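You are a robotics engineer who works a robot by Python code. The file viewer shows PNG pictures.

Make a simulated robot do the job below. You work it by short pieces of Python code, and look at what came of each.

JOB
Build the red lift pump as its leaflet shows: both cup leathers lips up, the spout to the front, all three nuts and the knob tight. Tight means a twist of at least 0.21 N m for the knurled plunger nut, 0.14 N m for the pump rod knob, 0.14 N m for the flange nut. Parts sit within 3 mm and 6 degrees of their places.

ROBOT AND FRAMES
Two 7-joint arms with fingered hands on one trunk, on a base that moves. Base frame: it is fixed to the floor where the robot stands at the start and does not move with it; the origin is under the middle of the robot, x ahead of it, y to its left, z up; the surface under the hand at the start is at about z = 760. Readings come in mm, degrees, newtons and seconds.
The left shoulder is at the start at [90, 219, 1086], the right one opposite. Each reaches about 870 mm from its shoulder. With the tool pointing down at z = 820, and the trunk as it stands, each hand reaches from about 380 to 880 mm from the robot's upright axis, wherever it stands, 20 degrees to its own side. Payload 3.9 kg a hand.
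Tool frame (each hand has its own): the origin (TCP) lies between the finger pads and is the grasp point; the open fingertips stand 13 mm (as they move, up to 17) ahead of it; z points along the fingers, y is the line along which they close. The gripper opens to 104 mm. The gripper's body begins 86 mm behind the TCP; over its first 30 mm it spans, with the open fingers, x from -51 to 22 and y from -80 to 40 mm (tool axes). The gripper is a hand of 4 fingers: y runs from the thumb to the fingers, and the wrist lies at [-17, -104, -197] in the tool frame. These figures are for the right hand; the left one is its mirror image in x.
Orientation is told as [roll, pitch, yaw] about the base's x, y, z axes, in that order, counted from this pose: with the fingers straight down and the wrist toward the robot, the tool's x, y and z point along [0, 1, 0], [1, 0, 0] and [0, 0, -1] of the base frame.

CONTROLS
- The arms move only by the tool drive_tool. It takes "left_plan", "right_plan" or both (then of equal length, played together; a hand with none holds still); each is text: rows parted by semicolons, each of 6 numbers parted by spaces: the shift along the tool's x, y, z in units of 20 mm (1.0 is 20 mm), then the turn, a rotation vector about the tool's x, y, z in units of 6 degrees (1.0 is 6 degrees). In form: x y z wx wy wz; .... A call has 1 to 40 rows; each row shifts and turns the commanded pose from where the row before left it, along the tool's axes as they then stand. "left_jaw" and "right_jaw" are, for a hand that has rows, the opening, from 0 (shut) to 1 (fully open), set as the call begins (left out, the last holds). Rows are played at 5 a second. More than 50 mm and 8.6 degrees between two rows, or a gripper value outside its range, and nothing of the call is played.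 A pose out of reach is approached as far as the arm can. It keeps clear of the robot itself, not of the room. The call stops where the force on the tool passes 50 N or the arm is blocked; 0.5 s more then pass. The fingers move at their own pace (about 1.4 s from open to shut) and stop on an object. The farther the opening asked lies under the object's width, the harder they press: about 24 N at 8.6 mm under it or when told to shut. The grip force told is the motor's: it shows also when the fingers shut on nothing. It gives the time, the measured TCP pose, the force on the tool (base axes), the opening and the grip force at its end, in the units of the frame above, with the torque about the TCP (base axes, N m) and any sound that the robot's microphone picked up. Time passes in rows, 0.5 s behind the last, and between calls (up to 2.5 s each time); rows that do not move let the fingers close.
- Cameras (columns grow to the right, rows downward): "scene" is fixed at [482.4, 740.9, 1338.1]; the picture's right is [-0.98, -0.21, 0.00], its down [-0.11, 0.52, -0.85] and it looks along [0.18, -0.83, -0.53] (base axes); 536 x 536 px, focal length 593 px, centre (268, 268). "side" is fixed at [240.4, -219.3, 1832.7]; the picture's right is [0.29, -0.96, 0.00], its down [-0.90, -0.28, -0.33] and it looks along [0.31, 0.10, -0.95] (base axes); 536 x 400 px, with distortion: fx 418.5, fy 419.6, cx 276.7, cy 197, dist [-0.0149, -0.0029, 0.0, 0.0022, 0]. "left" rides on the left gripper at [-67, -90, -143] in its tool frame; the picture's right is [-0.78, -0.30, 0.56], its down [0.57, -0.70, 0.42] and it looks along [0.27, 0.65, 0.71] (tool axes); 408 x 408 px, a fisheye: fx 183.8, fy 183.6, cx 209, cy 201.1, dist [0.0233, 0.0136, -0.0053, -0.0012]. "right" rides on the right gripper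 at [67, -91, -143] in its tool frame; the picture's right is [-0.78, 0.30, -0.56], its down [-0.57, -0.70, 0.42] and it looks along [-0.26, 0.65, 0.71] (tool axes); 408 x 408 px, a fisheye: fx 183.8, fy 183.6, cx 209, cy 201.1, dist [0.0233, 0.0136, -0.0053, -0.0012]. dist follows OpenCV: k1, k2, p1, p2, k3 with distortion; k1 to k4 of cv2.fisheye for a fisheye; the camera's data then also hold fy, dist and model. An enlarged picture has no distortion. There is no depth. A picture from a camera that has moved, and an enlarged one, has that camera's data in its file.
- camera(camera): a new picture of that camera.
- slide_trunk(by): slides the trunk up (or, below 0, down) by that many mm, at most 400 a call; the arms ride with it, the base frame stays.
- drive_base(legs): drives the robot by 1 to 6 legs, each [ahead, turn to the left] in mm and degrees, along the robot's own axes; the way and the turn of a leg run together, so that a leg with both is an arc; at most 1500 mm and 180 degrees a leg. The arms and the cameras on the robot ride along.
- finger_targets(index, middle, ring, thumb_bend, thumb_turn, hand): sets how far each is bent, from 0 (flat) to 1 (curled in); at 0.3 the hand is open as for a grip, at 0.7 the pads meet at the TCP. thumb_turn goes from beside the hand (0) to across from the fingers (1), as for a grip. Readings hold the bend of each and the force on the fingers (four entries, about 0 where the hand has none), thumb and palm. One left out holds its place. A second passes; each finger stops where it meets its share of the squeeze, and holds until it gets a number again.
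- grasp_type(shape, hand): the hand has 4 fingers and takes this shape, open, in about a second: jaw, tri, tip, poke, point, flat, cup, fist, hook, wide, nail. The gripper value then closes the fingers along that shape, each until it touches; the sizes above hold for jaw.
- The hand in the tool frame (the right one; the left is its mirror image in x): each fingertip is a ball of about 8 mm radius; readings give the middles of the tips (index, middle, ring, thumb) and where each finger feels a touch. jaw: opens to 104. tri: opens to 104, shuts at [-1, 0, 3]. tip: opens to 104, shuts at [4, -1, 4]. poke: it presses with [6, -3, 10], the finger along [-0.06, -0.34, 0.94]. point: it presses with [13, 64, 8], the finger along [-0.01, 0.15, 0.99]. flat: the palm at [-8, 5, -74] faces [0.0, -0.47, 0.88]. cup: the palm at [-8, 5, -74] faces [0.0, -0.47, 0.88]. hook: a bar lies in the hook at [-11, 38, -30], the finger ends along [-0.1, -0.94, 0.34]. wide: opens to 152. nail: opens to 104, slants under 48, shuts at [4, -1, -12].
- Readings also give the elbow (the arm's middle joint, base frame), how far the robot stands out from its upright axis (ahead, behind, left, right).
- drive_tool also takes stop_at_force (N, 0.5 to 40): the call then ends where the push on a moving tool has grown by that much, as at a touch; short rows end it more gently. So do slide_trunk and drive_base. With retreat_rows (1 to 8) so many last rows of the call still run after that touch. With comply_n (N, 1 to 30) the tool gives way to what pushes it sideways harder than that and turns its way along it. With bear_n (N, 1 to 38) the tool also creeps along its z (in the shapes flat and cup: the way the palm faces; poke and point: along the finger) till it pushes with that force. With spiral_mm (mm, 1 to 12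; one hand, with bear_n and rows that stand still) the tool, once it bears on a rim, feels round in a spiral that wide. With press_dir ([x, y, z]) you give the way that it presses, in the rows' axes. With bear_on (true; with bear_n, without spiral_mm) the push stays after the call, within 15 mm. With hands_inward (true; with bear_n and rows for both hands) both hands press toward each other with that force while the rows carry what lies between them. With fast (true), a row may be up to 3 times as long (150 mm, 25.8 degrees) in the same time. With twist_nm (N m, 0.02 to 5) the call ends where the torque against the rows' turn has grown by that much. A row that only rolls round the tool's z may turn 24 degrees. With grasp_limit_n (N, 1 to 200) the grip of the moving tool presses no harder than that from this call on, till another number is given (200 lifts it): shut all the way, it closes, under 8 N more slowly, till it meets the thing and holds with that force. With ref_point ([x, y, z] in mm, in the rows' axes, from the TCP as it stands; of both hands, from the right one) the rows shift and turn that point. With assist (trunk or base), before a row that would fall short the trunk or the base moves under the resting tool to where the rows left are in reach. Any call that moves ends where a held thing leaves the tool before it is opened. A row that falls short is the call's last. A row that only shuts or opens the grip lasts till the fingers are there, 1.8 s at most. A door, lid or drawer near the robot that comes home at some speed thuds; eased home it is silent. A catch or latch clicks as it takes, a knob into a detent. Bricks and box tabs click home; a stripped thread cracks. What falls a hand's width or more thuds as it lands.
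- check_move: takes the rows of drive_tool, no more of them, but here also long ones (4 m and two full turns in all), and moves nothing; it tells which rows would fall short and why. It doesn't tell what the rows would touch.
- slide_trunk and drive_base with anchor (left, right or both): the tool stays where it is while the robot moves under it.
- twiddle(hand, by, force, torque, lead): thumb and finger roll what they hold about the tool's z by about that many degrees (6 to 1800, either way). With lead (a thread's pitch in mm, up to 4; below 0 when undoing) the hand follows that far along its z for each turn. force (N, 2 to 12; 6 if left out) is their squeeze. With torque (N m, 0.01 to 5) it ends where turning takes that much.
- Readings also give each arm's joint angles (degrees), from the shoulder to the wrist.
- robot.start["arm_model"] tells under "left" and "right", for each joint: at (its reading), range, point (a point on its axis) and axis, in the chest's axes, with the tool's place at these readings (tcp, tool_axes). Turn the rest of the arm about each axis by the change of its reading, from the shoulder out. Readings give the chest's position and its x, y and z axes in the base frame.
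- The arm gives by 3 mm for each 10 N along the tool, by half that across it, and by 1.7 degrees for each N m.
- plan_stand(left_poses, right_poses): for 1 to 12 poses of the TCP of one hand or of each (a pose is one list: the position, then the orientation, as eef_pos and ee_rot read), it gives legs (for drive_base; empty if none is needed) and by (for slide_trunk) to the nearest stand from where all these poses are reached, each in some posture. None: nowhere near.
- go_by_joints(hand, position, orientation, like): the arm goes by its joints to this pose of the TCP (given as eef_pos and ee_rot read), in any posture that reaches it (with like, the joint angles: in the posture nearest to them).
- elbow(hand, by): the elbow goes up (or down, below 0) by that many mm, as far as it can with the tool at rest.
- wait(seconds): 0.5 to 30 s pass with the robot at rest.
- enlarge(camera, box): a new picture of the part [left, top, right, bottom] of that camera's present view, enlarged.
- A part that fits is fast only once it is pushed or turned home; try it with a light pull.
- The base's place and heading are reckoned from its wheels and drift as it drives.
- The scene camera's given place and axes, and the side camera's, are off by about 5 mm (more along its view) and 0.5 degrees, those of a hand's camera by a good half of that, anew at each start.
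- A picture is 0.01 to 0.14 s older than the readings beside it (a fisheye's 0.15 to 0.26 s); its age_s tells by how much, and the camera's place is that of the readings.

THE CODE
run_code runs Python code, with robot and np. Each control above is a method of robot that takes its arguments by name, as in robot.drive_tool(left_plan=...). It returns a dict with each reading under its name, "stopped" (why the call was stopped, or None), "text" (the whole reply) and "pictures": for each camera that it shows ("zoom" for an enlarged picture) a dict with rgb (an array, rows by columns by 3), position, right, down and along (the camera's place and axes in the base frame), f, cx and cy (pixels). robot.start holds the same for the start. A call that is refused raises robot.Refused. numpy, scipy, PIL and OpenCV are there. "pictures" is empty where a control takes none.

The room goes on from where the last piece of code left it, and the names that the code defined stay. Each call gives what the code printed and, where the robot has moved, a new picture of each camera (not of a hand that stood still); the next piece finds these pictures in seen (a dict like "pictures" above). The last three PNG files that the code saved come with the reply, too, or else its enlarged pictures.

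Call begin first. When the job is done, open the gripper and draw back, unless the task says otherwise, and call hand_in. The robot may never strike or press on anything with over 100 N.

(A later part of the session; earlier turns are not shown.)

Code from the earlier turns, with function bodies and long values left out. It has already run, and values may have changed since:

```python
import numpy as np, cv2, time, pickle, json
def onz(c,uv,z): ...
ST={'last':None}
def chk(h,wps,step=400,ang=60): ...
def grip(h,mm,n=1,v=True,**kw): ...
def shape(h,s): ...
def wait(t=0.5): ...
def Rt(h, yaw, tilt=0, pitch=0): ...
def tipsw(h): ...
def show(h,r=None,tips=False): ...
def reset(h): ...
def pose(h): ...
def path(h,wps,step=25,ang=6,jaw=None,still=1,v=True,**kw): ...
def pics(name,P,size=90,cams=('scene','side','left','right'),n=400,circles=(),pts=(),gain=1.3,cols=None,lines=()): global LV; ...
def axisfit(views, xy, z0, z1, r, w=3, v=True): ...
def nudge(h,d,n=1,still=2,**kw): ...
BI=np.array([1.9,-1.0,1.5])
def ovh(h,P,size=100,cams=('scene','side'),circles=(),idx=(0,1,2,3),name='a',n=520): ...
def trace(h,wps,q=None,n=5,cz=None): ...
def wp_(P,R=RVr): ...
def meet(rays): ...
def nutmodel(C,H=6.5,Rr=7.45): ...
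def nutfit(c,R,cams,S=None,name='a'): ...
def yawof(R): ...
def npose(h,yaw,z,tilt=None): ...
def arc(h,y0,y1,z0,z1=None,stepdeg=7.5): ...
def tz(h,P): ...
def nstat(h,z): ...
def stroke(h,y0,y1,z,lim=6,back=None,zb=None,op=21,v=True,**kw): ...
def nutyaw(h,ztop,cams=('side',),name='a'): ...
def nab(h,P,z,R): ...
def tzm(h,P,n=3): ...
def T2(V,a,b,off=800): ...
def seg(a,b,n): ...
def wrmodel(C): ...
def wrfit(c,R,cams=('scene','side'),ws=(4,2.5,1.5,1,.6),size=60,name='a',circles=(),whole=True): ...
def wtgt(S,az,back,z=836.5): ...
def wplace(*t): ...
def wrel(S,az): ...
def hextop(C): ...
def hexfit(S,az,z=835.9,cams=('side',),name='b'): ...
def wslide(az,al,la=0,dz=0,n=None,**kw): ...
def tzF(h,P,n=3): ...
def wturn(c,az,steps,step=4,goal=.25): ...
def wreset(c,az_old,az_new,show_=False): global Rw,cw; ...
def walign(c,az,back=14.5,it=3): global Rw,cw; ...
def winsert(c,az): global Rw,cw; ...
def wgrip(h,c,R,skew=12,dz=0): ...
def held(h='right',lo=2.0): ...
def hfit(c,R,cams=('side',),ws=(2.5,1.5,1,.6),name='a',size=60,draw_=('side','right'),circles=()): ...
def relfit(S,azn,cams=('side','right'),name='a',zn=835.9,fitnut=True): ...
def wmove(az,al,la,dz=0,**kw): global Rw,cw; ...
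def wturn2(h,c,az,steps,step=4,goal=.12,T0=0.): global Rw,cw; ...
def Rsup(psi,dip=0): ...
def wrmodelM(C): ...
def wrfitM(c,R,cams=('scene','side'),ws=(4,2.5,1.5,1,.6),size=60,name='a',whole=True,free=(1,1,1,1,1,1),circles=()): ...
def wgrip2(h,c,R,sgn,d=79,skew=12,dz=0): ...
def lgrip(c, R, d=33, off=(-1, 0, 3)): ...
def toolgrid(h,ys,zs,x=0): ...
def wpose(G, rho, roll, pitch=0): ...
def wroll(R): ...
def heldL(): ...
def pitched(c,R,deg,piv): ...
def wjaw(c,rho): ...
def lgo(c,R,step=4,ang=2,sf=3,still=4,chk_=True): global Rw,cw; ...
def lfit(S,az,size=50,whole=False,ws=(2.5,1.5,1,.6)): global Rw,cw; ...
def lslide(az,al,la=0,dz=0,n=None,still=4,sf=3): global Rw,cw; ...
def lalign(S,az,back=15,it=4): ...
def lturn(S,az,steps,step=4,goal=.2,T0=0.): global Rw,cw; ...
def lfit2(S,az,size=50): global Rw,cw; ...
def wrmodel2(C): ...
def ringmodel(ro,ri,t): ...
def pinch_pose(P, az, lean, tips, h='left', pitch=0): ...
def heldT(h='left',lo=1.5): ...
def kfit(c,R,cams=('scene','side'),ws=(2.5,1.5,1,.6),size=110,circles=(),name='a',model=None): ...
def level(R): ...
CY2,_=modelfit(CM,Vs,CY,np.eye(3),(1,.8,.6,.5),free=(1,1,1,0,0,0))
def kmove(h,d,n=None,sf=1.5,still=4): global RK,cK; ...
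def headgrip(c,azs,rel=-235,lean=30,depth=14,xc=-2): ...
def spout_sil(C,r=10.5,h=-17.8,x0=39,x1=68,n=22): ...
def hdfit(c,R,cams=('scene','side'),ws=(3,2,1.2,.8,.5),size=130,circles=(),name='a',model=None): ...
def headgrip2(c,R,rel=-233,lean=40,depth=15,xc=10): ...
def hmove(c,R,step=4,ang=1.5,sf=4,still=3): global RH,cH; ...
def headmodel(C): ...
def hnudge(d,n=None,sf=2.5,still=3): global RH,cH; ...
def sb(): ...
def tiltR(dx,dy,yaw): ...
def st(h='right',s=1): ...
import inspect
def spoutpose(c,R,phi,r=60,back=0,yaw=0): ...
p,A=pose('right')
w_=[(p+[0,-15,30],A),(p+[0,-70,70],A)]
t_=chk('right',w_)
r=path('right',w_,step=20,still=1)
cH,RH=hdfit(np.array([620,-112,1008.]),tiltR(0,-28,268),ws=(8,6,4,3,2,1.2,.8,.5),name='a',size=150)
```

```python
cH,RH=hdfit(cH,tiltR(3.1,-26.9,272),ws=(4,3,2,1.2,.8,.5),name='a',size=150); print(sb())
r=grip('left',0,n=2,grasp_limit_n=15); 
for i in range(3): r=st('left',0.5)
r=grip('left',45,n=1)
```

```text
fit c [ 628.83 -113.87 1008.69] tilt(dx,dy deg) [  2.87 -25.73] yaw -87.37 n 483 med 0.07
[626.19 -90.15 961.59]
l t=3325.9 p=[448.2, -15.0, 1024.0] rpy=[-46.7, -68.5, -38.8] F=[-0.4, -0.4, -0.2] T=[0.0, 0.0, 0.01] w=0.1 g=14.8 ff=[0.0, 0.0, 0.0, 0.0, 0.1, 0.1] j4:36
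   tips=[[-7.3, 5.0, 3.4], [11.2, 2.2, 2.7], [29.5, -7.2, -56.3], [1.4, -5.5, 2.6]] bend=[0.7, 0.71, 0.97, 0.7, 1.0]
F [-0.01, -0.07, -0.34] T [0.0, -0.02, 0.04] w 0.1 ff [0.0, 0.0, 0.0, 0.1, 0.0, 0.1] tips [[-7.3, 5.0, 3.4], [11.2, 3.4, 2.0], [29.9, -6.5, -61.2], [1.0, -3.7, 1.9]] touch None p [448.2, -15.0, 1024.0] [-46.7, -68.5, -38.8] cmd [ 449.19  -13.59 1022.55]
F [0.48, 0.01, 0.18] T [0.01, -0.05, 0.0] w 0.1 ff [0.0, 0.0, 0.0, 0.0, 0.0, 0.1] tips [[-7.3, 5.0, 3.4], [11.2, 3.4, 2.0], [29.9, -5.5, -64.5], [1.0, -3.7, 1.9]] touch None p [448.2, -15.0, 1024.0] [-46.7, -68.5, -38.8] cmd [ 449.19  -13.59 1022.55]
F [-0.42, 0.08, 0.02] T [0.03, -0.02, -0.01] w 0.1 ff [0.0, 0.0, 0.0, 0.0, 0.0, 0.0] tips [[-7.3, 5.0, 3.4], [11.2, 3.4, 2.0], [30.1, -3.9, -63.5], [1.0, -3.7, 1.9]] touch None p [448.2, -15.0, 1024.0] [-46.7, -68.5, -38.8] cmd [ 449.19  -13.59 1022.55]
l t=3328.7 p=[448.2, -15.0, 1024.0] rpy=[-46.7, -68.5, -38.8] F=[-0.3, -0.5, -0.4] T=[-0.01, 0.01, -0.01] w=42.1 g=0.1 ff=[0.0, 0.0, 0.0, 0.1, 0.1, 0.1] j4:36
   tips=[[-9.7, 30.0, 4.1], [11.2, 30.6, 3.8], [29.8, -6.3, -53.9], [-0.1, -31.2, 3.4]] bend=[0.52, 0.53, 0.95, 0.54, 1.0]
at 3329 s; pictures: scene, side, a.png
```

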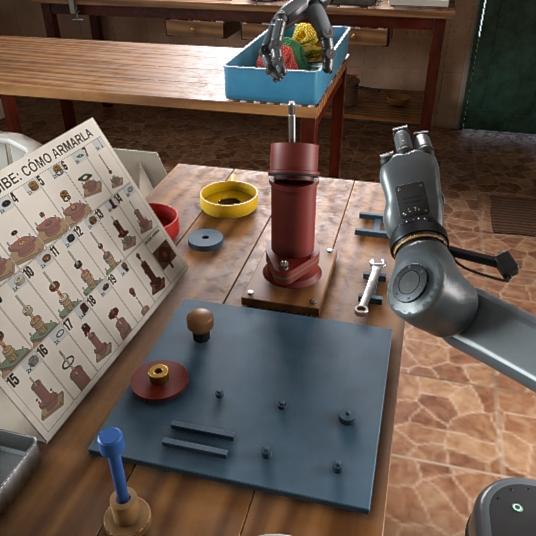

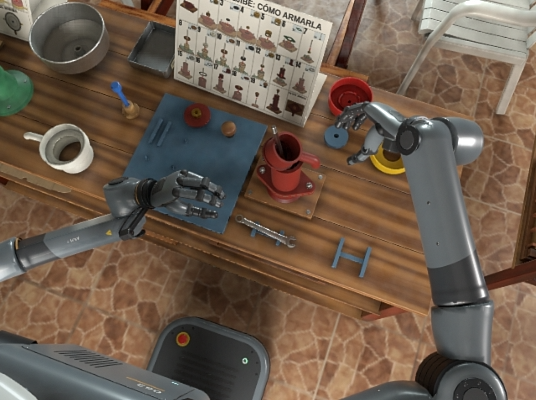

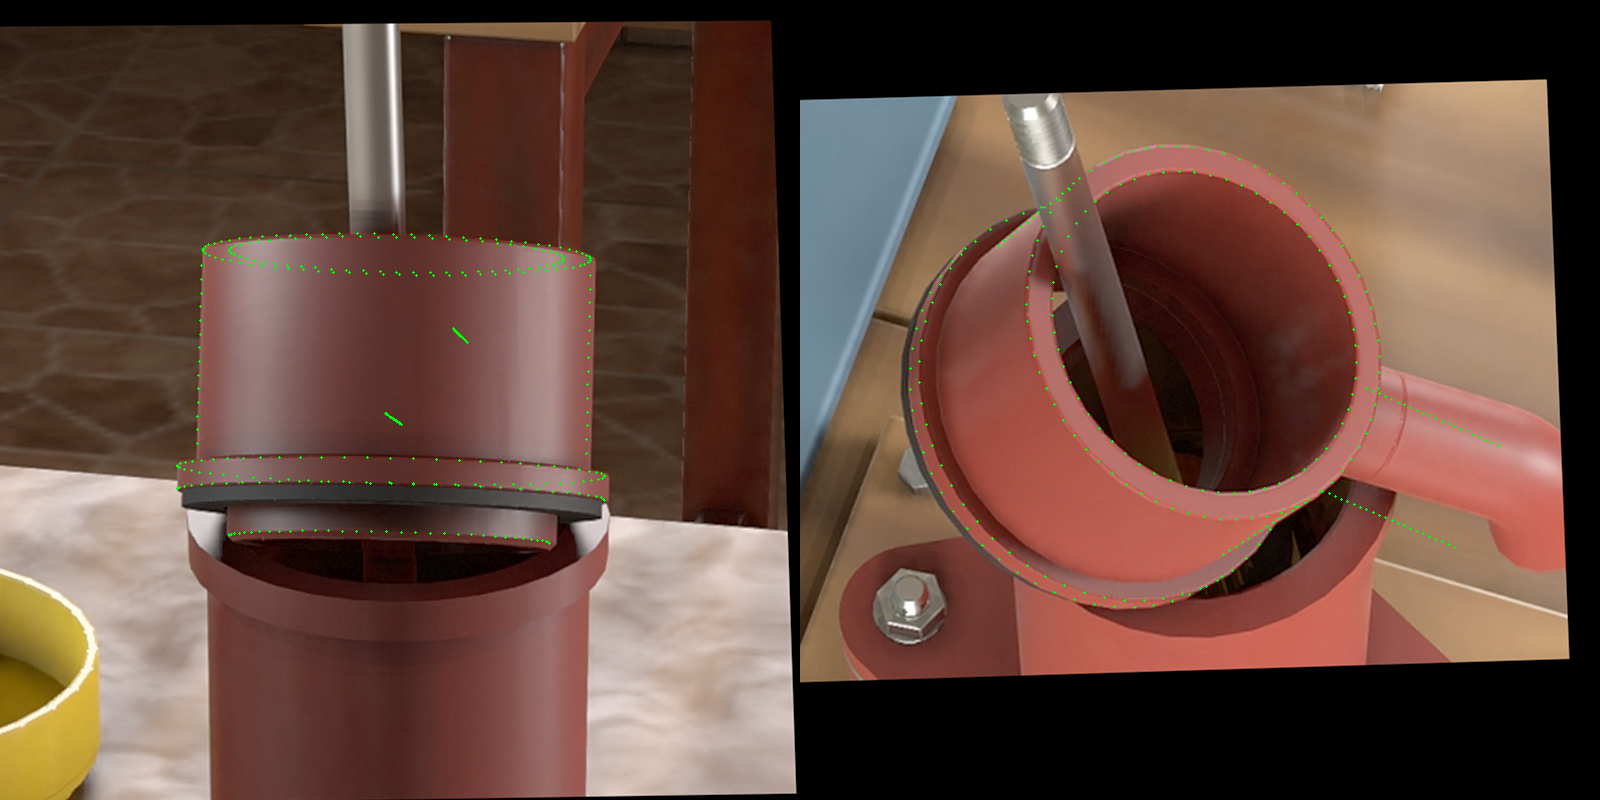

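```python
r=grip('right',0,n=2,grasp_limit_n=28)
for i in range(4): r=st('right',0.5)
r=grip('right',62,n=1)
pics('a',[628,-105,990],size=190,cams=('scene','side'),n=480)
```

```text
r t=3331.6 p=[635.8, -232.9, 1091.2] rpy=[31.0, 1.2, 26.4] F=[0.7, -0.1, -0.4] T=[-0.01, -0.02, 0.01] w=0.2 g=24.3 ff=[0.0, 0.1, 0.0, 0.1, 0.0, 0.1] j5:46
   tips=[[7.5, 4.0, 3.6], [-11.0, 3.2, 3.8], [-29.7, 3.9, 0.3], [0.6, -7.0, 1.4]] bend=[0.71, 0.71, 0.71, 0.7, 1.0]
F [0.12, -0.22, 0.33] T [-0.01, 0.01, -0.01] w 0.2 ff [0.0, 0.0, 0.0, 0.0, 0.1, 0.1] tips [[7.5, 4.0, 3.6], [-10.6, 2.0, 3.3], [-29.7, 3.9, 0.3], [-1.4, -2.9, 0.8]] touch None p [635.8, -232.9, 1091.2] [31.0, 1.2, 26.4] cmd [ 635.66 -232.   1091.17]
F [-0.13, -0.12, 0.12] T [-0.01, -0.02, -0.01] w 0.2 ff [0.0, 0.0, 0.1, 0.0, 0.0, 0.0] tips [[7.5, 4.0, 3.6], [-10.6, 2.0, 3.3], [-29.7, 3.9, 0.3], [-1.4, -2.9, 0.8]] touch None p [635.8, -232.9, 1091.2] [31.0, 1.2, 26.4] cmd [ 635.66 -232.   1091.17]
F [0.03, -0.07, 0.39] T [-0.02, 0.0, -0.04] w 0.2 ff [0.0, 0.2, 0.0, 0.0, 0.1, 0.1] tips [[7.5, 4.0, 3.6], [-10.6, 2.0, 3.3], [-29.7, 3.9, 0.3], [-1.4, -2.9, 0.8]] touch None p [635.8, -232.9, 1091.2] [31.0, 1.2, 26.4] cmd [ 635.66 -232.   1091.17]
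F [0.16, 0.21, 0.4] T [0.01, -0.02, 0.02] w 0.2 ff [0.0, 0.0, 0.0, 0.0, 0.0, 0.0] tips [[7.5, 4.0, 3.6], [-10.6, 2.0, 3.3], [-29.7, 3.9, 0.3], [-1.4, -2.9, 0.8]] touch None p [635.8, -232.9, 1091.2] [31.0, 1.2, 26.4] cmd [ 635.66 -232.   1091.17]
r t=3335.8 p=[635.8, -232.9, 1091.2] rpy=[31.0, 1.2, 26.4] F=[-0.3, 0.0, 0.4] T=[0.01, 0.01, -0.02] w=62.3 g=0.1 ff=[0.0, 0.0, 0.0, 0.0, 0.0, 0.1] j5:46
   tips=[[10.2, 38.2, 4.0], [-11.1, 39.3, 4.1], [-33.0, 38.7, 1.3], [-0.3, -40.0, 3.1]] bend=[0.46, 0.46, 0.46, 0.46, 1.0]
at 3336 s; pictures: scene, side, a.png
```

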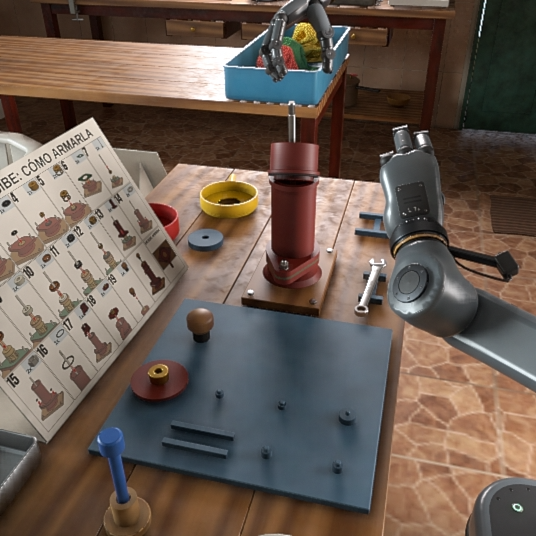

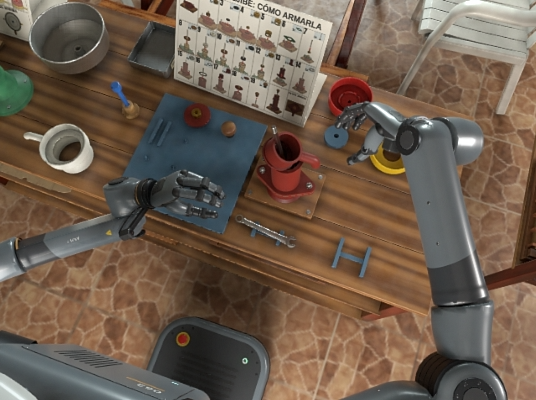

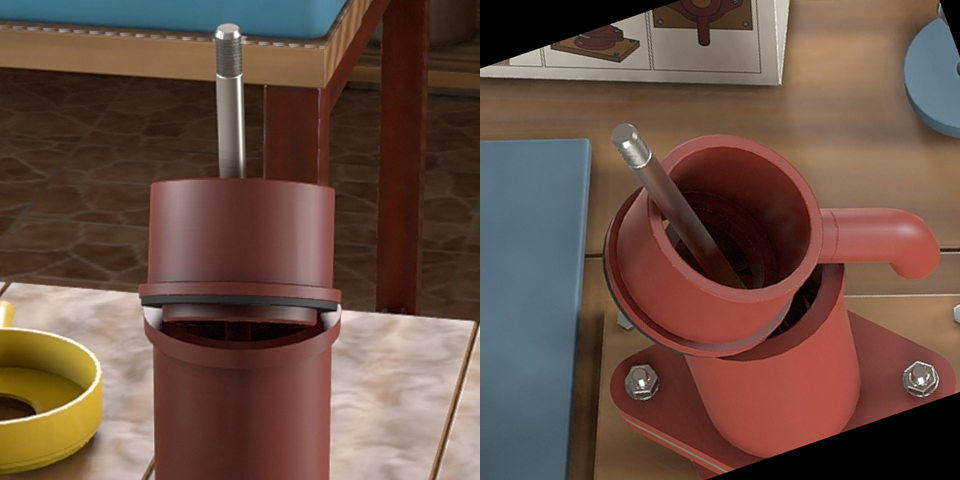

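```python
print(ST.keys())
A=Rt('right',26,10)
w_=[(np.array([600,-300,1050.]),pose('right')[1]),(np.array([590,-300,900.]),A),(np.array([590,-300,800.]),A)]
t_=chk('right',w_); print(t_)
pics('a',[590,-300,765],size=260,cams=('side','right'),n=500,circles=[(np.array([590,-300,765.]),70,np.array([0,0,1.]))])
```

```text
dict_keys(['last'])
every row is in reach
right fingertips at the last pose, as now bent (base frame): [[620.0, -275.0, 798.0], [630.0, -293.0, 794.0], [639.0, -313.0, 794.0], [554.0, -318.0, 797.0]]
at 3336 s; pictures: scene, side, a.png
```

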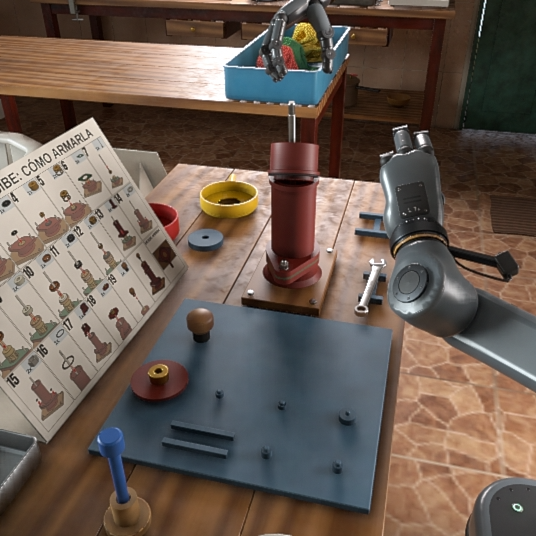

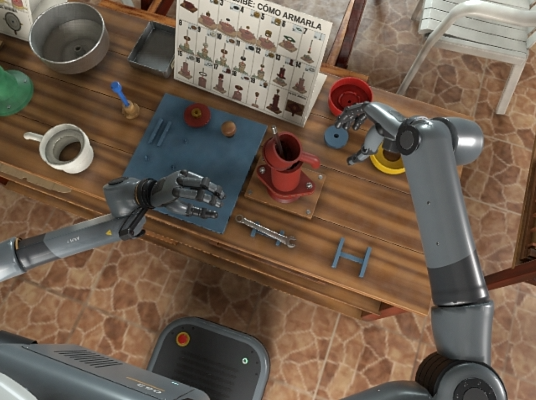

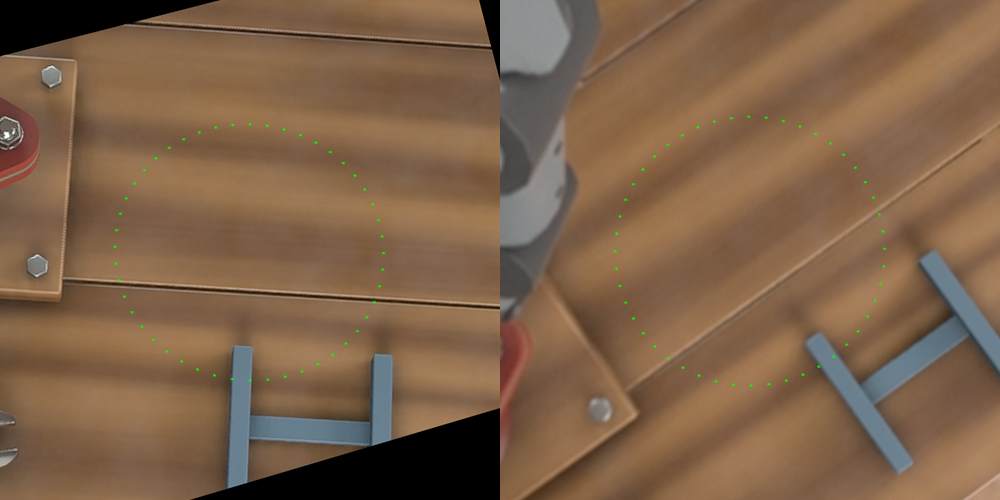

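```python
w_=[(np.array([610,-300,1050.]),pose('right')[1]),(np.array([610,-300,900.]),A),(np.array([610,-300,792.]),A)]
t_=chk('right',w_); assert 'every row' in t_
r=path('right',w_,step=30,still=1)
r=nudge('right',[0,0,-20],n=12,still=0,stop_at_force=4)
def st2(h='right',n=6):
    for i in range(n):
        r=wait(0.5); print('F',r[h+'_mean force'],r[h+'_contact_force'],'T',r[h+'_torque'],'w',r[h+'_gripper_width'],'ff',r[h+'_finger forces'],'p',r[h+'_eef_pos'])
st2(n=8)
r=nudge('right',[0,0,40],n=3,still=1)
```

```text
r t=3338.9 p=[609.9, -300.5, 791.0] rpy=[10.0, 0.0, 26.1] F=[-0.5, 0.2, -0.8] T=[0.01, 0.0, 0.0] w=62.4 g=0.0 ff=[0.0, 0.0, 0.0, 0.0, 0.0, 0.0] j4:57
  >> stopped in row 12 (right hand): the force on the tool changed by as much as was asked; the commanded pose now lies on the row's line, as far along as the tool got
F [-0.16, -0.62, 0.36] [-0.1, 0.4, 0.8] T [0.0, -0.04, 0.0] w 63.1 ff [0.0, 0.1, 0.9, 0.0, 0.1, 0.1] p [611.1, -302.0, 775.6]
F [0.07, -0.41, 0.7] [0.1, -0.2, 1.2] T [0.02, -0.01, -0.01] w 63.1 ff [0.0, 0.2, 0.8, 0.0, 0.1, 0.0] p [611.1, -302.1, 775.5]
F [0.34, -0.04, 1.02] [0.0, 0.1, 1.2] T [0.03, -0.08, -0.01] w 62.9 ff [0.0, 1.1, 0.0, 0.0, 0.0, 0.0] p [611.0, -302.1, 775.4]
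F [-0.36, -0.35, 1.13] [0.1, 0.0, 2.0] T [-0.03, -0.09, 0.02] w 62.9 ff [0.0, 0.3, 1.0, 0.1, 0.1, 0.0] p [611.0, -302.1, 775.5]
F [0.33, -0.06, 1.21] [-0.3, 0.0, 0.4] T [-0.02, -0.03, -0.03] w 62.9 ff [0.0, 0.3, 0.7, 0.0, 0.2, 0.0] p [611.0, -302.1, 775.5]
F [0.06, 0.12, 0.84] [0.6, 0.5, 1.2] T [-0.03, -0.04, 0.01] w 62.9 ff [0.0, 0.3, 0.8, 0.0, 0.1, 0.1] p [611.0, -302.1, 775.5]
F [0.03, -0.48, 0.91] [0.1, 0.4, 0.6] T [-0.03, -0.08, -0.01] w 62.9 ff [0.0, 0.3, 0.8, 0.0, 0.1, 0.0] p [611.0, -302.1, 775.5]
F [-0.08, -0.04, 1.03] [0.5, 0.6, 0.7] T [0.02, -0.06, 0.03] w 62.9 ff [0.1, 0.9, 0.0, 0.0, 0.0, 0.1] p [611.0, -302.1, 775.5]
at 3347 s; pictures: scene, right, side
```

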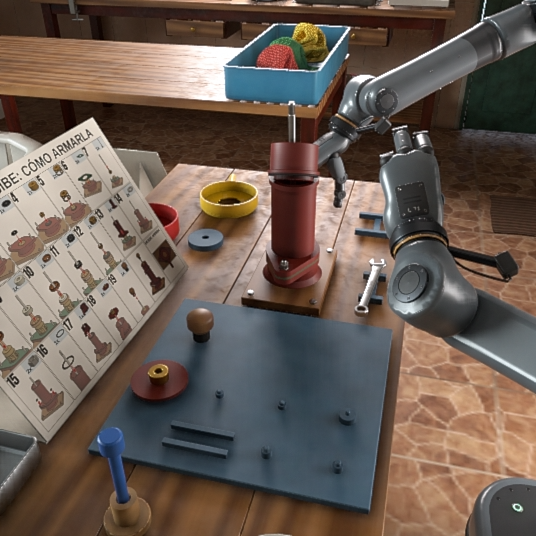

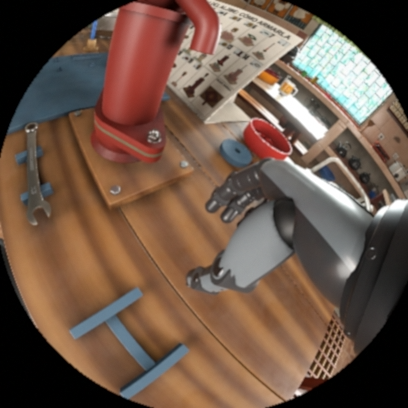

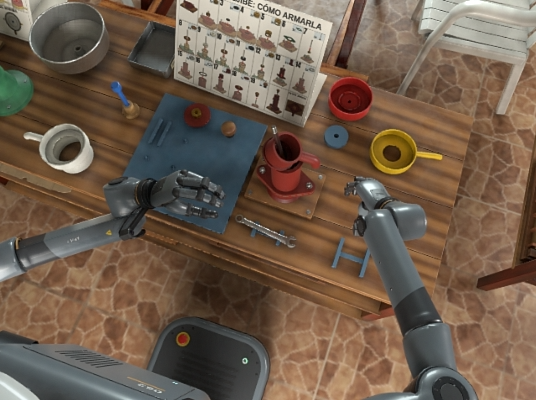

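```python
cH,RH=hdfit(cH,tiltR(2.9,-25.7,282),ws=(3,2,1.2,.8,.5),name='a',size=170); print(sb())
def SP(r,z=-17.8): return cH+RH@[r,0,z]
print([SP(r).round(1) for r in (40,60,75)],SP(93.5,-37.8))
pics('b',SP(50),size=170,cams=('side','right','left'),n=600,pts=[SP(r) for r in (40,50,60,70,75)]+[SP(93.5,-37.8)])
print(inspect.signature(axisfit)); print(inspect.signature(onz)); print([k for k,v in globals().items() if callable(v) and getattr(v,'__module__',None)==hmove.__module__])
```

```text
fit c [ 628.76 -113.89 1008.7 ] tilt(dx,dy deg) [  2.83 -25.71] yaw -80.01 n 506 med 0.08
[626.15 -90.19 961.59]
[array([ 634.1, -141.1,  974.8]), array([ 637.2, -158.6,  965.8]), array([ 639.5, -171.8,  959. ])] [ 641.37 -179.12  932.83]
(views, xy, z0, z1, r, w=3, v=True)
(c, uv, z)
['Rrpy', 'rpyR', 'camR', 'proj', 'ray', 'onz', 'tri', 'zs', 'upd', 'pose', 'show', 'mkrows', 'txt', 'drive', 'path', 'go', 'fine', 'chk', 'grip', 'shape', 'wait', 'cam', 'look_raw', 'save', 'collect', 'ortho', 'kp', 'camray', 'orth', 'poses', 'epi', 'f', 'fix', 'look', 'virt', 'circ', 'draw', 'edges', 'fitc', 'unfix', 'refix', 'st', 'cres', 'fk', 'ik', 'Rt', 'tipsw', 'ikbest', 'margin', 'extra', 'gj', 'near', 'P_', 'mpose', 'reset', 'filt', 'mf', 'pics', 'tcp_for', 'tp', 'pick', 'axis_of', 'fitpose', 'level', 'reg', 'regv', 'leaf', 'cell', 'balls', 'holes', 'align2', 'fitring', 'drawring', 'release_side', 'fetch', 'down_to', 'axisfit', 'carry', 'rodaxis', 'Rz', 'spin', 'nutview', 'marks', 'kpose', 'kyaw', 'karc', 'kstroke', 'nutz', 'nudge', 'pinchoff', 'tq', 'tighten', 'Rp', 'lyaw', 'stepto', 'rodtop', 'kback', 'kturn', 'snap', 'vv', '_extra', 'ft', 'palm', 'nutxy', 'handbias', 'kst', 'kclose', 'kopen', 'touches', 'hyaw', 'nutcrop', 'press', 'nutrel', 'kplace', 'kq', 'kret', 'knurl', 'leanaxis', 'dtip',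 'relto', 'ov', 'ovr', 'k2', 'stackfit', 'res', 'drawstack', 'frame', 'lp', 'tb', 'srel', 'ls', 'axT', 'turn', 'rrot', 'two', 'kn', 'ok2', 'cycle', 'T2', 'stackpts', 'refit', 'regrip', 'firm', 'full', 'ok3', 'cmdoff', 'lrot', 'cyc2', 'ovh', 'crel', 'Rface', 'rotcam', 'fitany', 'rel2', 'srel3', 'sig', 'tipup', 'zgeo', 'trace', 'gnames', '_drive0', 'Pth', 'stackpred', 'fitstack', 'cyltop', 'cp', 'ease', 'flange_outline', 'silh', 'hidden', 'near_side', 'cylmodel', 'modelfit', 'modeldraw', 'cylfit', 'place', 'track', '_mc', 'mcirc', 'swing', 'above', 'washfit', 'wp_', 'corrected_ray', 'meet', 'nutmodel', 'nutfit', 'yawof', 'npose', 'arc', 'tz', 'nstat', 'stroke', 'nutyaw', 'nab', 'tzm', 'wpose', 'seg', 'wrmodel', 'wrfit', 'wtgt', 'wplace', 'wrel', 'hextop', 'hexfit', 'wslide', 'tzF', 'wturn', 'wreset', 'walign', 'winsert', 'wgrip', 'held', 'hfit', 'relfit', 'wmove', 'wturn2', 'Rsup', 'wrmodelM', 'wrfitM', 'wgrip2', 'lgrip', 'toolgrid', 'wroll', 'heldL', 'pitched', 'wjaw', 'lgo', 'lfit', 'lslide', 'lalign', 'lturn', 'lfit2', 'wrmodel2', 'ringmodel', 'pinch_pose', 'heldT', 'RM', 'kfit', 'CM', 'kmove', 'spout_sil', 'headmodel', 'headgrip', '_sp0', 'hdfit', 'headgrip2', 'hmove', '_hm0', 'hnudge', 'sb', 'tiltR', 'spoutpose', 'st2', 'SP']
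at 3347 s; pictures: a.png, b.png
```

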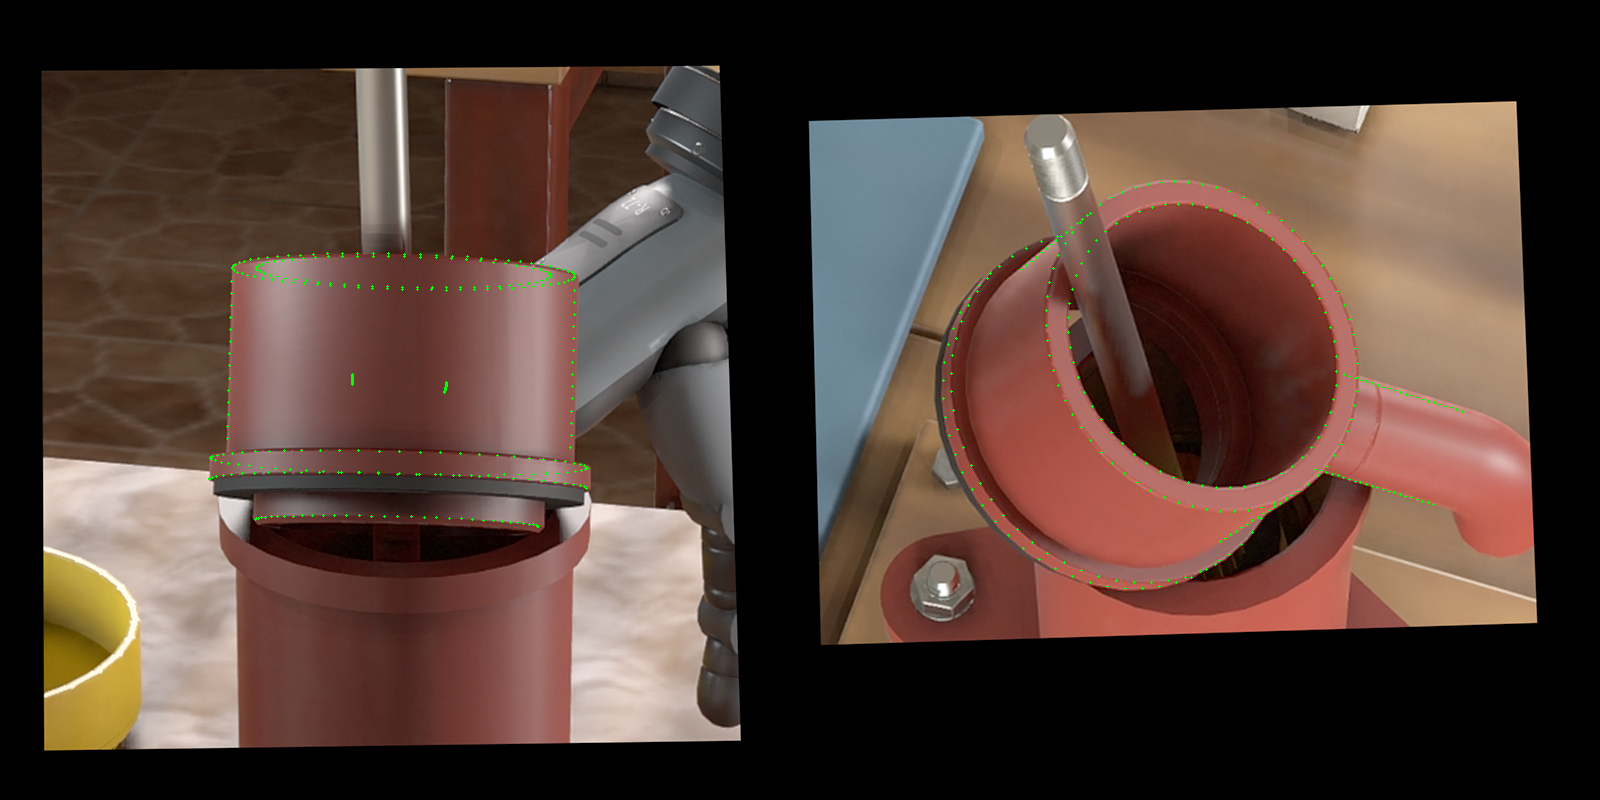

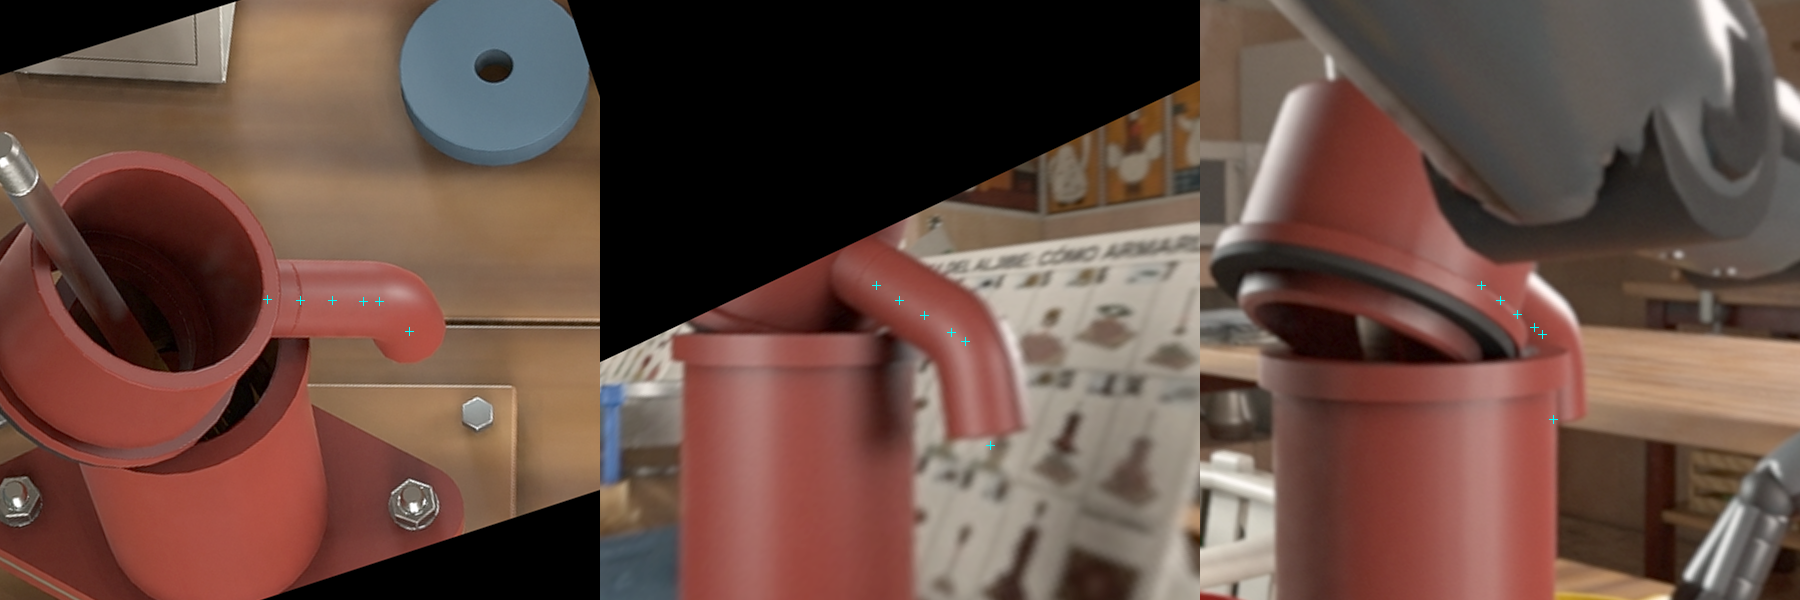

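```python
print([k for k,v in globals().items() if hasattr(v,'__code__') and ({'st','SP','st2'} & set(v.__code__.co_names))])
w_=[(np.array([630,-290,1030.]),Rt('right',10,40))]
t_=chk('right',w_); assert 'every row' in t_
r=path('right',w_,step=30,still=0)
shape('right','tip'); r=grip('right',21,n=2,grasp_limit_n=6); rt21=np.array(ST['last']['right_fingertips'])
r=grip('right',42,n=2); rt42=np.array(ST['last']['right_fingertips'])
yw=yawof(RH)+90
pP,AP=pinch_pose(SP(70),yw,40,rt21,'right'); pP=pP+AP[:,2]*1.0
for T_ in (rt42,rt21): print([(RH.T@(pP+BI+AP@t-cH)).round(1).tolist() for t in T_])
w_=[(pP-AP[:,2]*60,AP),(pP-AP[:,2]*25,AP)]
print(chk('right',w_+[(pP,AP)])); trace('right',w_+[(pP,AP)])
for y_ in (10,-20,-50,-92):
    p_,A_=pinch_pose(np.r_[CY2[:2]+70*np.array([np.cos(np.radians(y_-90)),np.sin(np.radians(y_-90))]),987],y_,40,rt21,'right'); w_.append((p_,A_))
trace('right',w_)
```

```text
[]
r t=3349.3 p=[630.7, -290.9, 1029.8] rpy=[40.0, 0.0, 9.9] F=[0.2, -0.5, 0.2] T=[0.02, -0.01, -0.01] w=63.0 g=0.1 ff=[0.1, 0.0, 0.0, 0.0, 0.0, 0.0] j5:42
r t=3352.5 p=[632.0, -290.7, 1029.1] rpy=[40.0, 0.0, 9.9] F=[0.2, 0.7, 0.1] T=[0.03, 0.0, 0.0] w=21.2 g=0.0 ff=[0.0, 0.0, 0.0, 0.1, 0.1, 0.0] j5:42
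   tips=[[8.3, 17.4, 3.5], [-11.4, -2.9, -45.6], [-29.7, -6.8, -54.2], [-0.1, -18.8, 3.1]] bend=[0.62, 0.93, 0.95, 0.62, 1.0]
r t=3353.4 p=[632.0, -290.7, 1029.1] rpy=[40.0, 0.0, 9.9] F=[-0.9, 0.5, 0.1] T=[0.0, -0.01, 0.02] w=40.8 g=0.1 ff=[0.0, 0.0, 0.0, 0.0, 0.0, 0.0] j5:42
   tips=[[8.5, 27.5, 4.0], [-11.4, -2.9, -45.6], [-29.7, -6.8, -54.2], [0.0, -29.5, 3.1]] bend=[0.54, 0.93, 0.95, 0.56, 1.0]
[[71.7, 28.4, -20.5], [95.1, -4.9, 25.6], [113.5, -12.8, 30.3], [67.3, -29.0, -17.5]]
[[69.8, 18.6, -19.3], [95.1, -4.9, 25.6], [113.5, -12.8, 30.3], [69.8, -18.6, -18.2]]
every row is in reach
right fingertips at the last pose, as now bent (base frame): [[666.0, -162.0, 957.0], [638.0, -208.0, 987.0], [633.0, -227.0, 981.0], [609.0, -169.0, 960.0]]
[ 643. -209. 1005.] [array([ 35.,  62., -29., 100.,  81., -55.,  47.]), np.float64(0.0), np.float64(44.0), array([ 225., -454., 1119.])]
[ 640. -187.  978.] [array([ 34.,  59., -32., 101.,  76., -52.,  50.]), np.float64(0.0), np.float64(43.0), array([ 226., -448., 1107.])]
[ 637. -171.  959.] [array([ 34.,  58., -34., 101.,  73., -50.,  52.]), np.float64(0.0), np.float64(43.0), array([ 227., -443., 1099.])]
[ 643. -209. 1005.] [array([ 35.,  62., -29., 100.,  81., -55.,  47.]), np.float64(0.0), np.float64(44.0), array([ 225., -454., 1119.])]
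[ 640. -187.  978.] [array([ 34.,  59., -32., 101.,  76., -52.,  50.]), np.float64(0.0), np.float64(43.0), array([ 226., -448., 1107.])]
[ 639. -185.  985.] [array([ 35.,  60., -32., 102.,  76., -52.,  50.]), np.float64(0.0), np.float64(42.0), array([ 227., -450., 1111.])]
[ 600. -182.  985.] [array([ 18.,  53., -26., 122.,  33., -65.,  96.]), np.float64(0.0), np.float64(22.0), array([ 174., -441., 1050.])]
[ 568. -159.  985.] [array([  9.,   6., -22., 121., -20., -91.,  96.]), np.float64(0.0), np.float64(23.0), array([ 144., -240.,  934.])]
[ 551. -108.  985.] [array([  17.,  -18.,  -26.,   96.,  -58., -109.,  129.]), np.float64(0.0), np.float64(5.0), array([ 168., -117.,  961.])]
at 3353 s; pictures: scene, right, side
```

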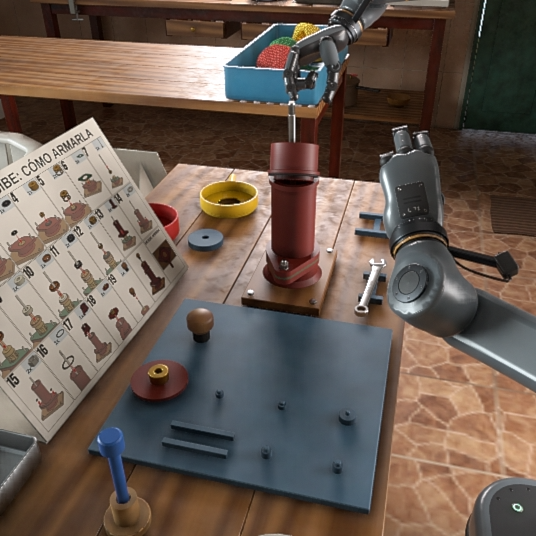

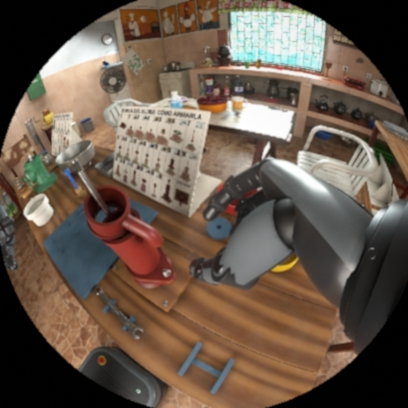

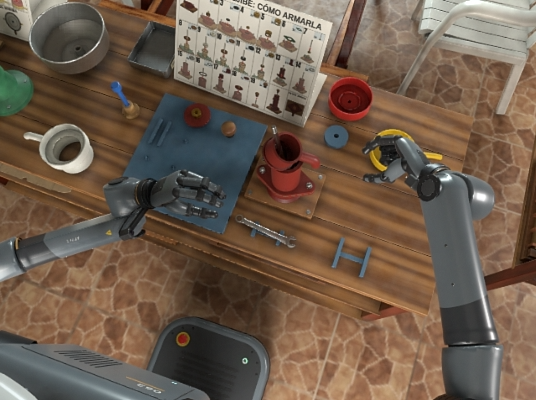

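```python
w_=[(pP-AP[:,2]*60,AP),(pP-AP[:,2]*25,AP)]
r=path('right',w_,step=25,still=1)
r=path('right',[(pP,AP)],step=8,still=3,stop_at_force=2.5)
T=tipsw('right'); print([(RH.T@(t+BI-cH)).round(1).tolist() for t in T])
ovh('right',SP(70),size=100,cams=('side','right','left'),idx=(0,3),n=600,circles=[(SP(70),10.5,RH[:,0])])
```

```text
r t=3355.1 p=[640.2, -186.1, 976.8] rpy=[39.3, 7.8, -0.6] F=[-0.5, -0.8, -0.5] T=[-0.02, 0.01, -0.01] w=40.6 g=0.2 ff=[0.0, 0.0, 0.1, 0.0, 0.1, 0.0] j4:41
r t=3356.8 p=[638.1, -170.6, 959.4] rpy=[39.3, 7.8, -0.6] F=[0.6, -0.1, -0.2] T=[-0.02, -0.01, -0.01] w=40.6 g=0.1 ff=[0.0, 0.0, 0.0, 0.1, 0.0, 0.1] j4:41
[[71.5, 28.7, -20.3], [94.9, -4.7, 25.7], [113.3, -12.6, 30.4], [67.1, -28.7, -17.4]]
at 3357 s; pictures: scene, right, side, a.png
```

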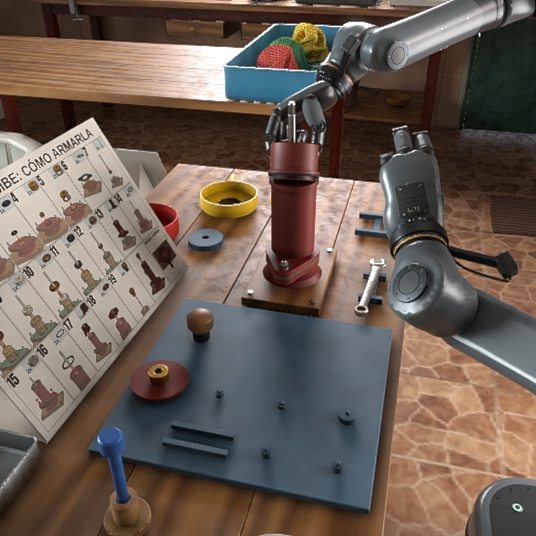

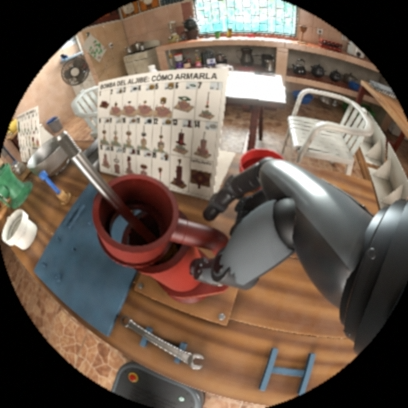

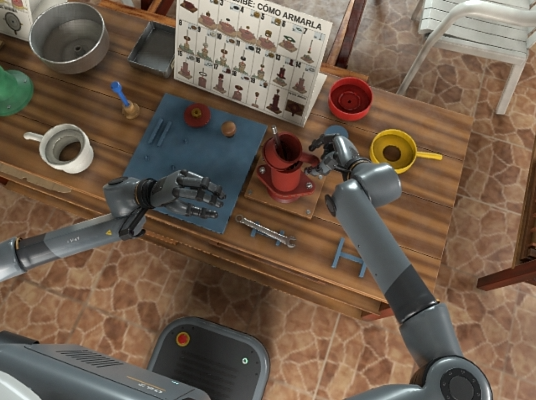

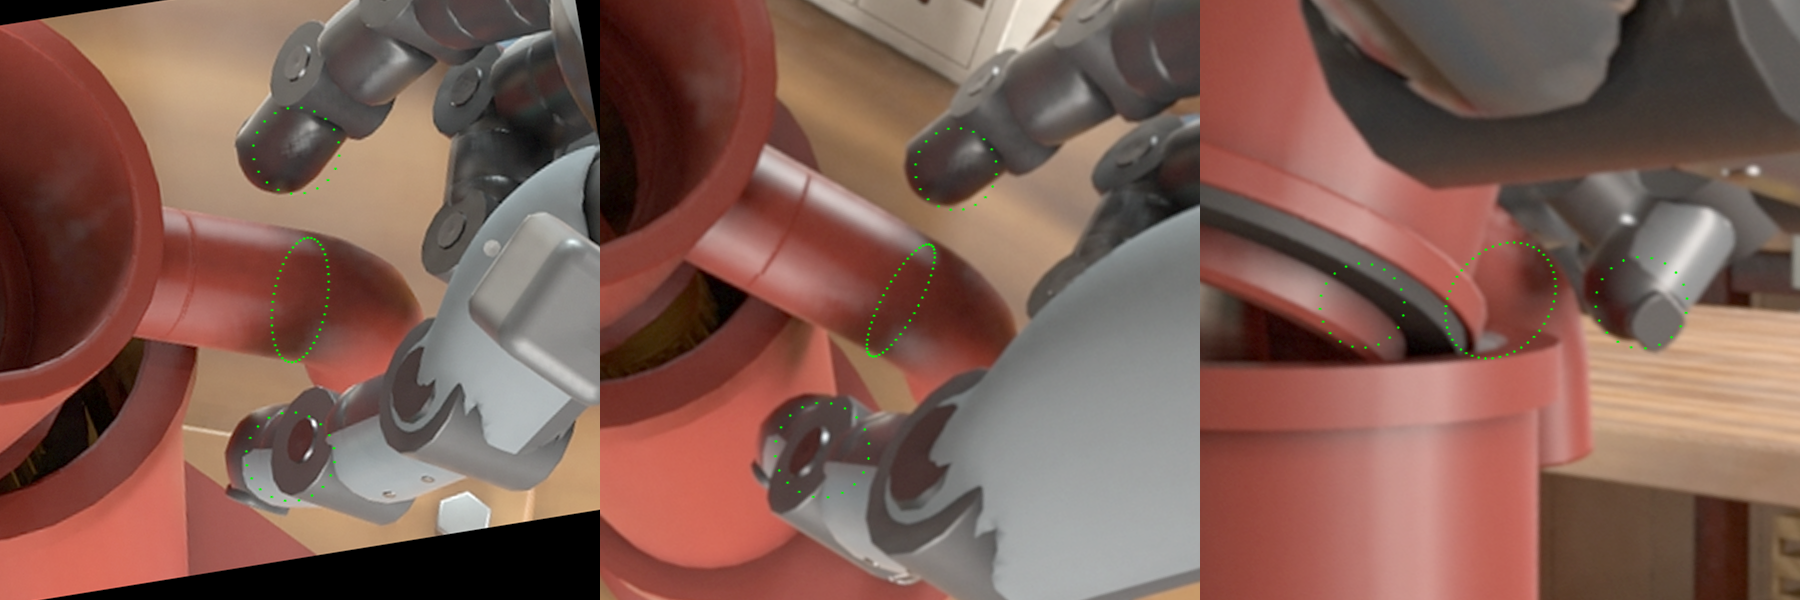

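```python
r=grip('right',18,n=3,grasp_limit_n=10)
st2(n=5); print(ST['last']['right_touch'],ST['last']['right_fingertips'])
ovh('right',SP(50),size=130,cams=('side','right','left'),idx=(0,3),n=600,circles=[(SP(70),10.5,RH[:,0])])
```

```text
r t=3358.9 p=[640.4, -177.7, 966.1] rpy=[39.3, 7.2, -1.0] F=[0.5, -15.1, 17.2] T=[0.15, -0.07, -0.09] w=19.5 g=5.5 ff=[0.0, 0.0, 0.1, 0.0, 0.0, 0.1] j4:41
   tips=[[8.2, 9.6, 2.4], [-10.6, -3.6, -51.7], [-30.1, -7.3, -60.5], [0.5, -8.8, -0.3]] bend=[0.71, 0.97, 0.99, 0.63, 1.0]
F [1.19, -9.21, 9.08] [1.1, -4.2, 5.4] T [0.01, 0.08, 0.1] w 16.9 ff [0.0, 0.0, 0.0, 0.1, 0.0, 0.1] p [639.1, -175.0, 963.8]
F [0.33, -7.68, 8.84] [1.2, -5.5, 6.5] T [-0.03, 0.12, 0.16] w 16.3 ff [0.1, 0.1, 0.0, 0.0, 0.2, 0.0] p [638.8, -177.4, 966.1]
F [0.02, -6.75, 6.87] [-1.0, -11.8, 12.9] T [0.13, -0.03, -0.06] w 19.1 ff [0.0, 0.0, 0.0, 0.0, 0.0, 0.0] p [638.8, -174.9, 963.4]
F [0.74, -9.89, 10.2] [1.3, -13.3, 14.2] T [0.16, -0.12, -0.17] w 18.0 ff [0.0, 0.0, 0.1, 0.0, 0.1, 0.0] p [638.1, -176.0, 964.7]
F [0.86, -9.91, 9.25] [0.1, -16.3, 15.4] T [0.08, -0.05, -0.19] w 18.0 ff [0.0, 0.0, 0.0, 0.1, 0.0, 0.1] p [638.7, -178.0, 965.8]
[None, [-16.7, 37.6, 12.6], None, None] [[8.5, 10.5, 3.2], [-10.4, -3.1, -55.8], [-30.4, -5.6, -62.3], [-0.2, -12.1, 1.1]]
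at 3365 s; pictures: scene, right, side, a.png
```

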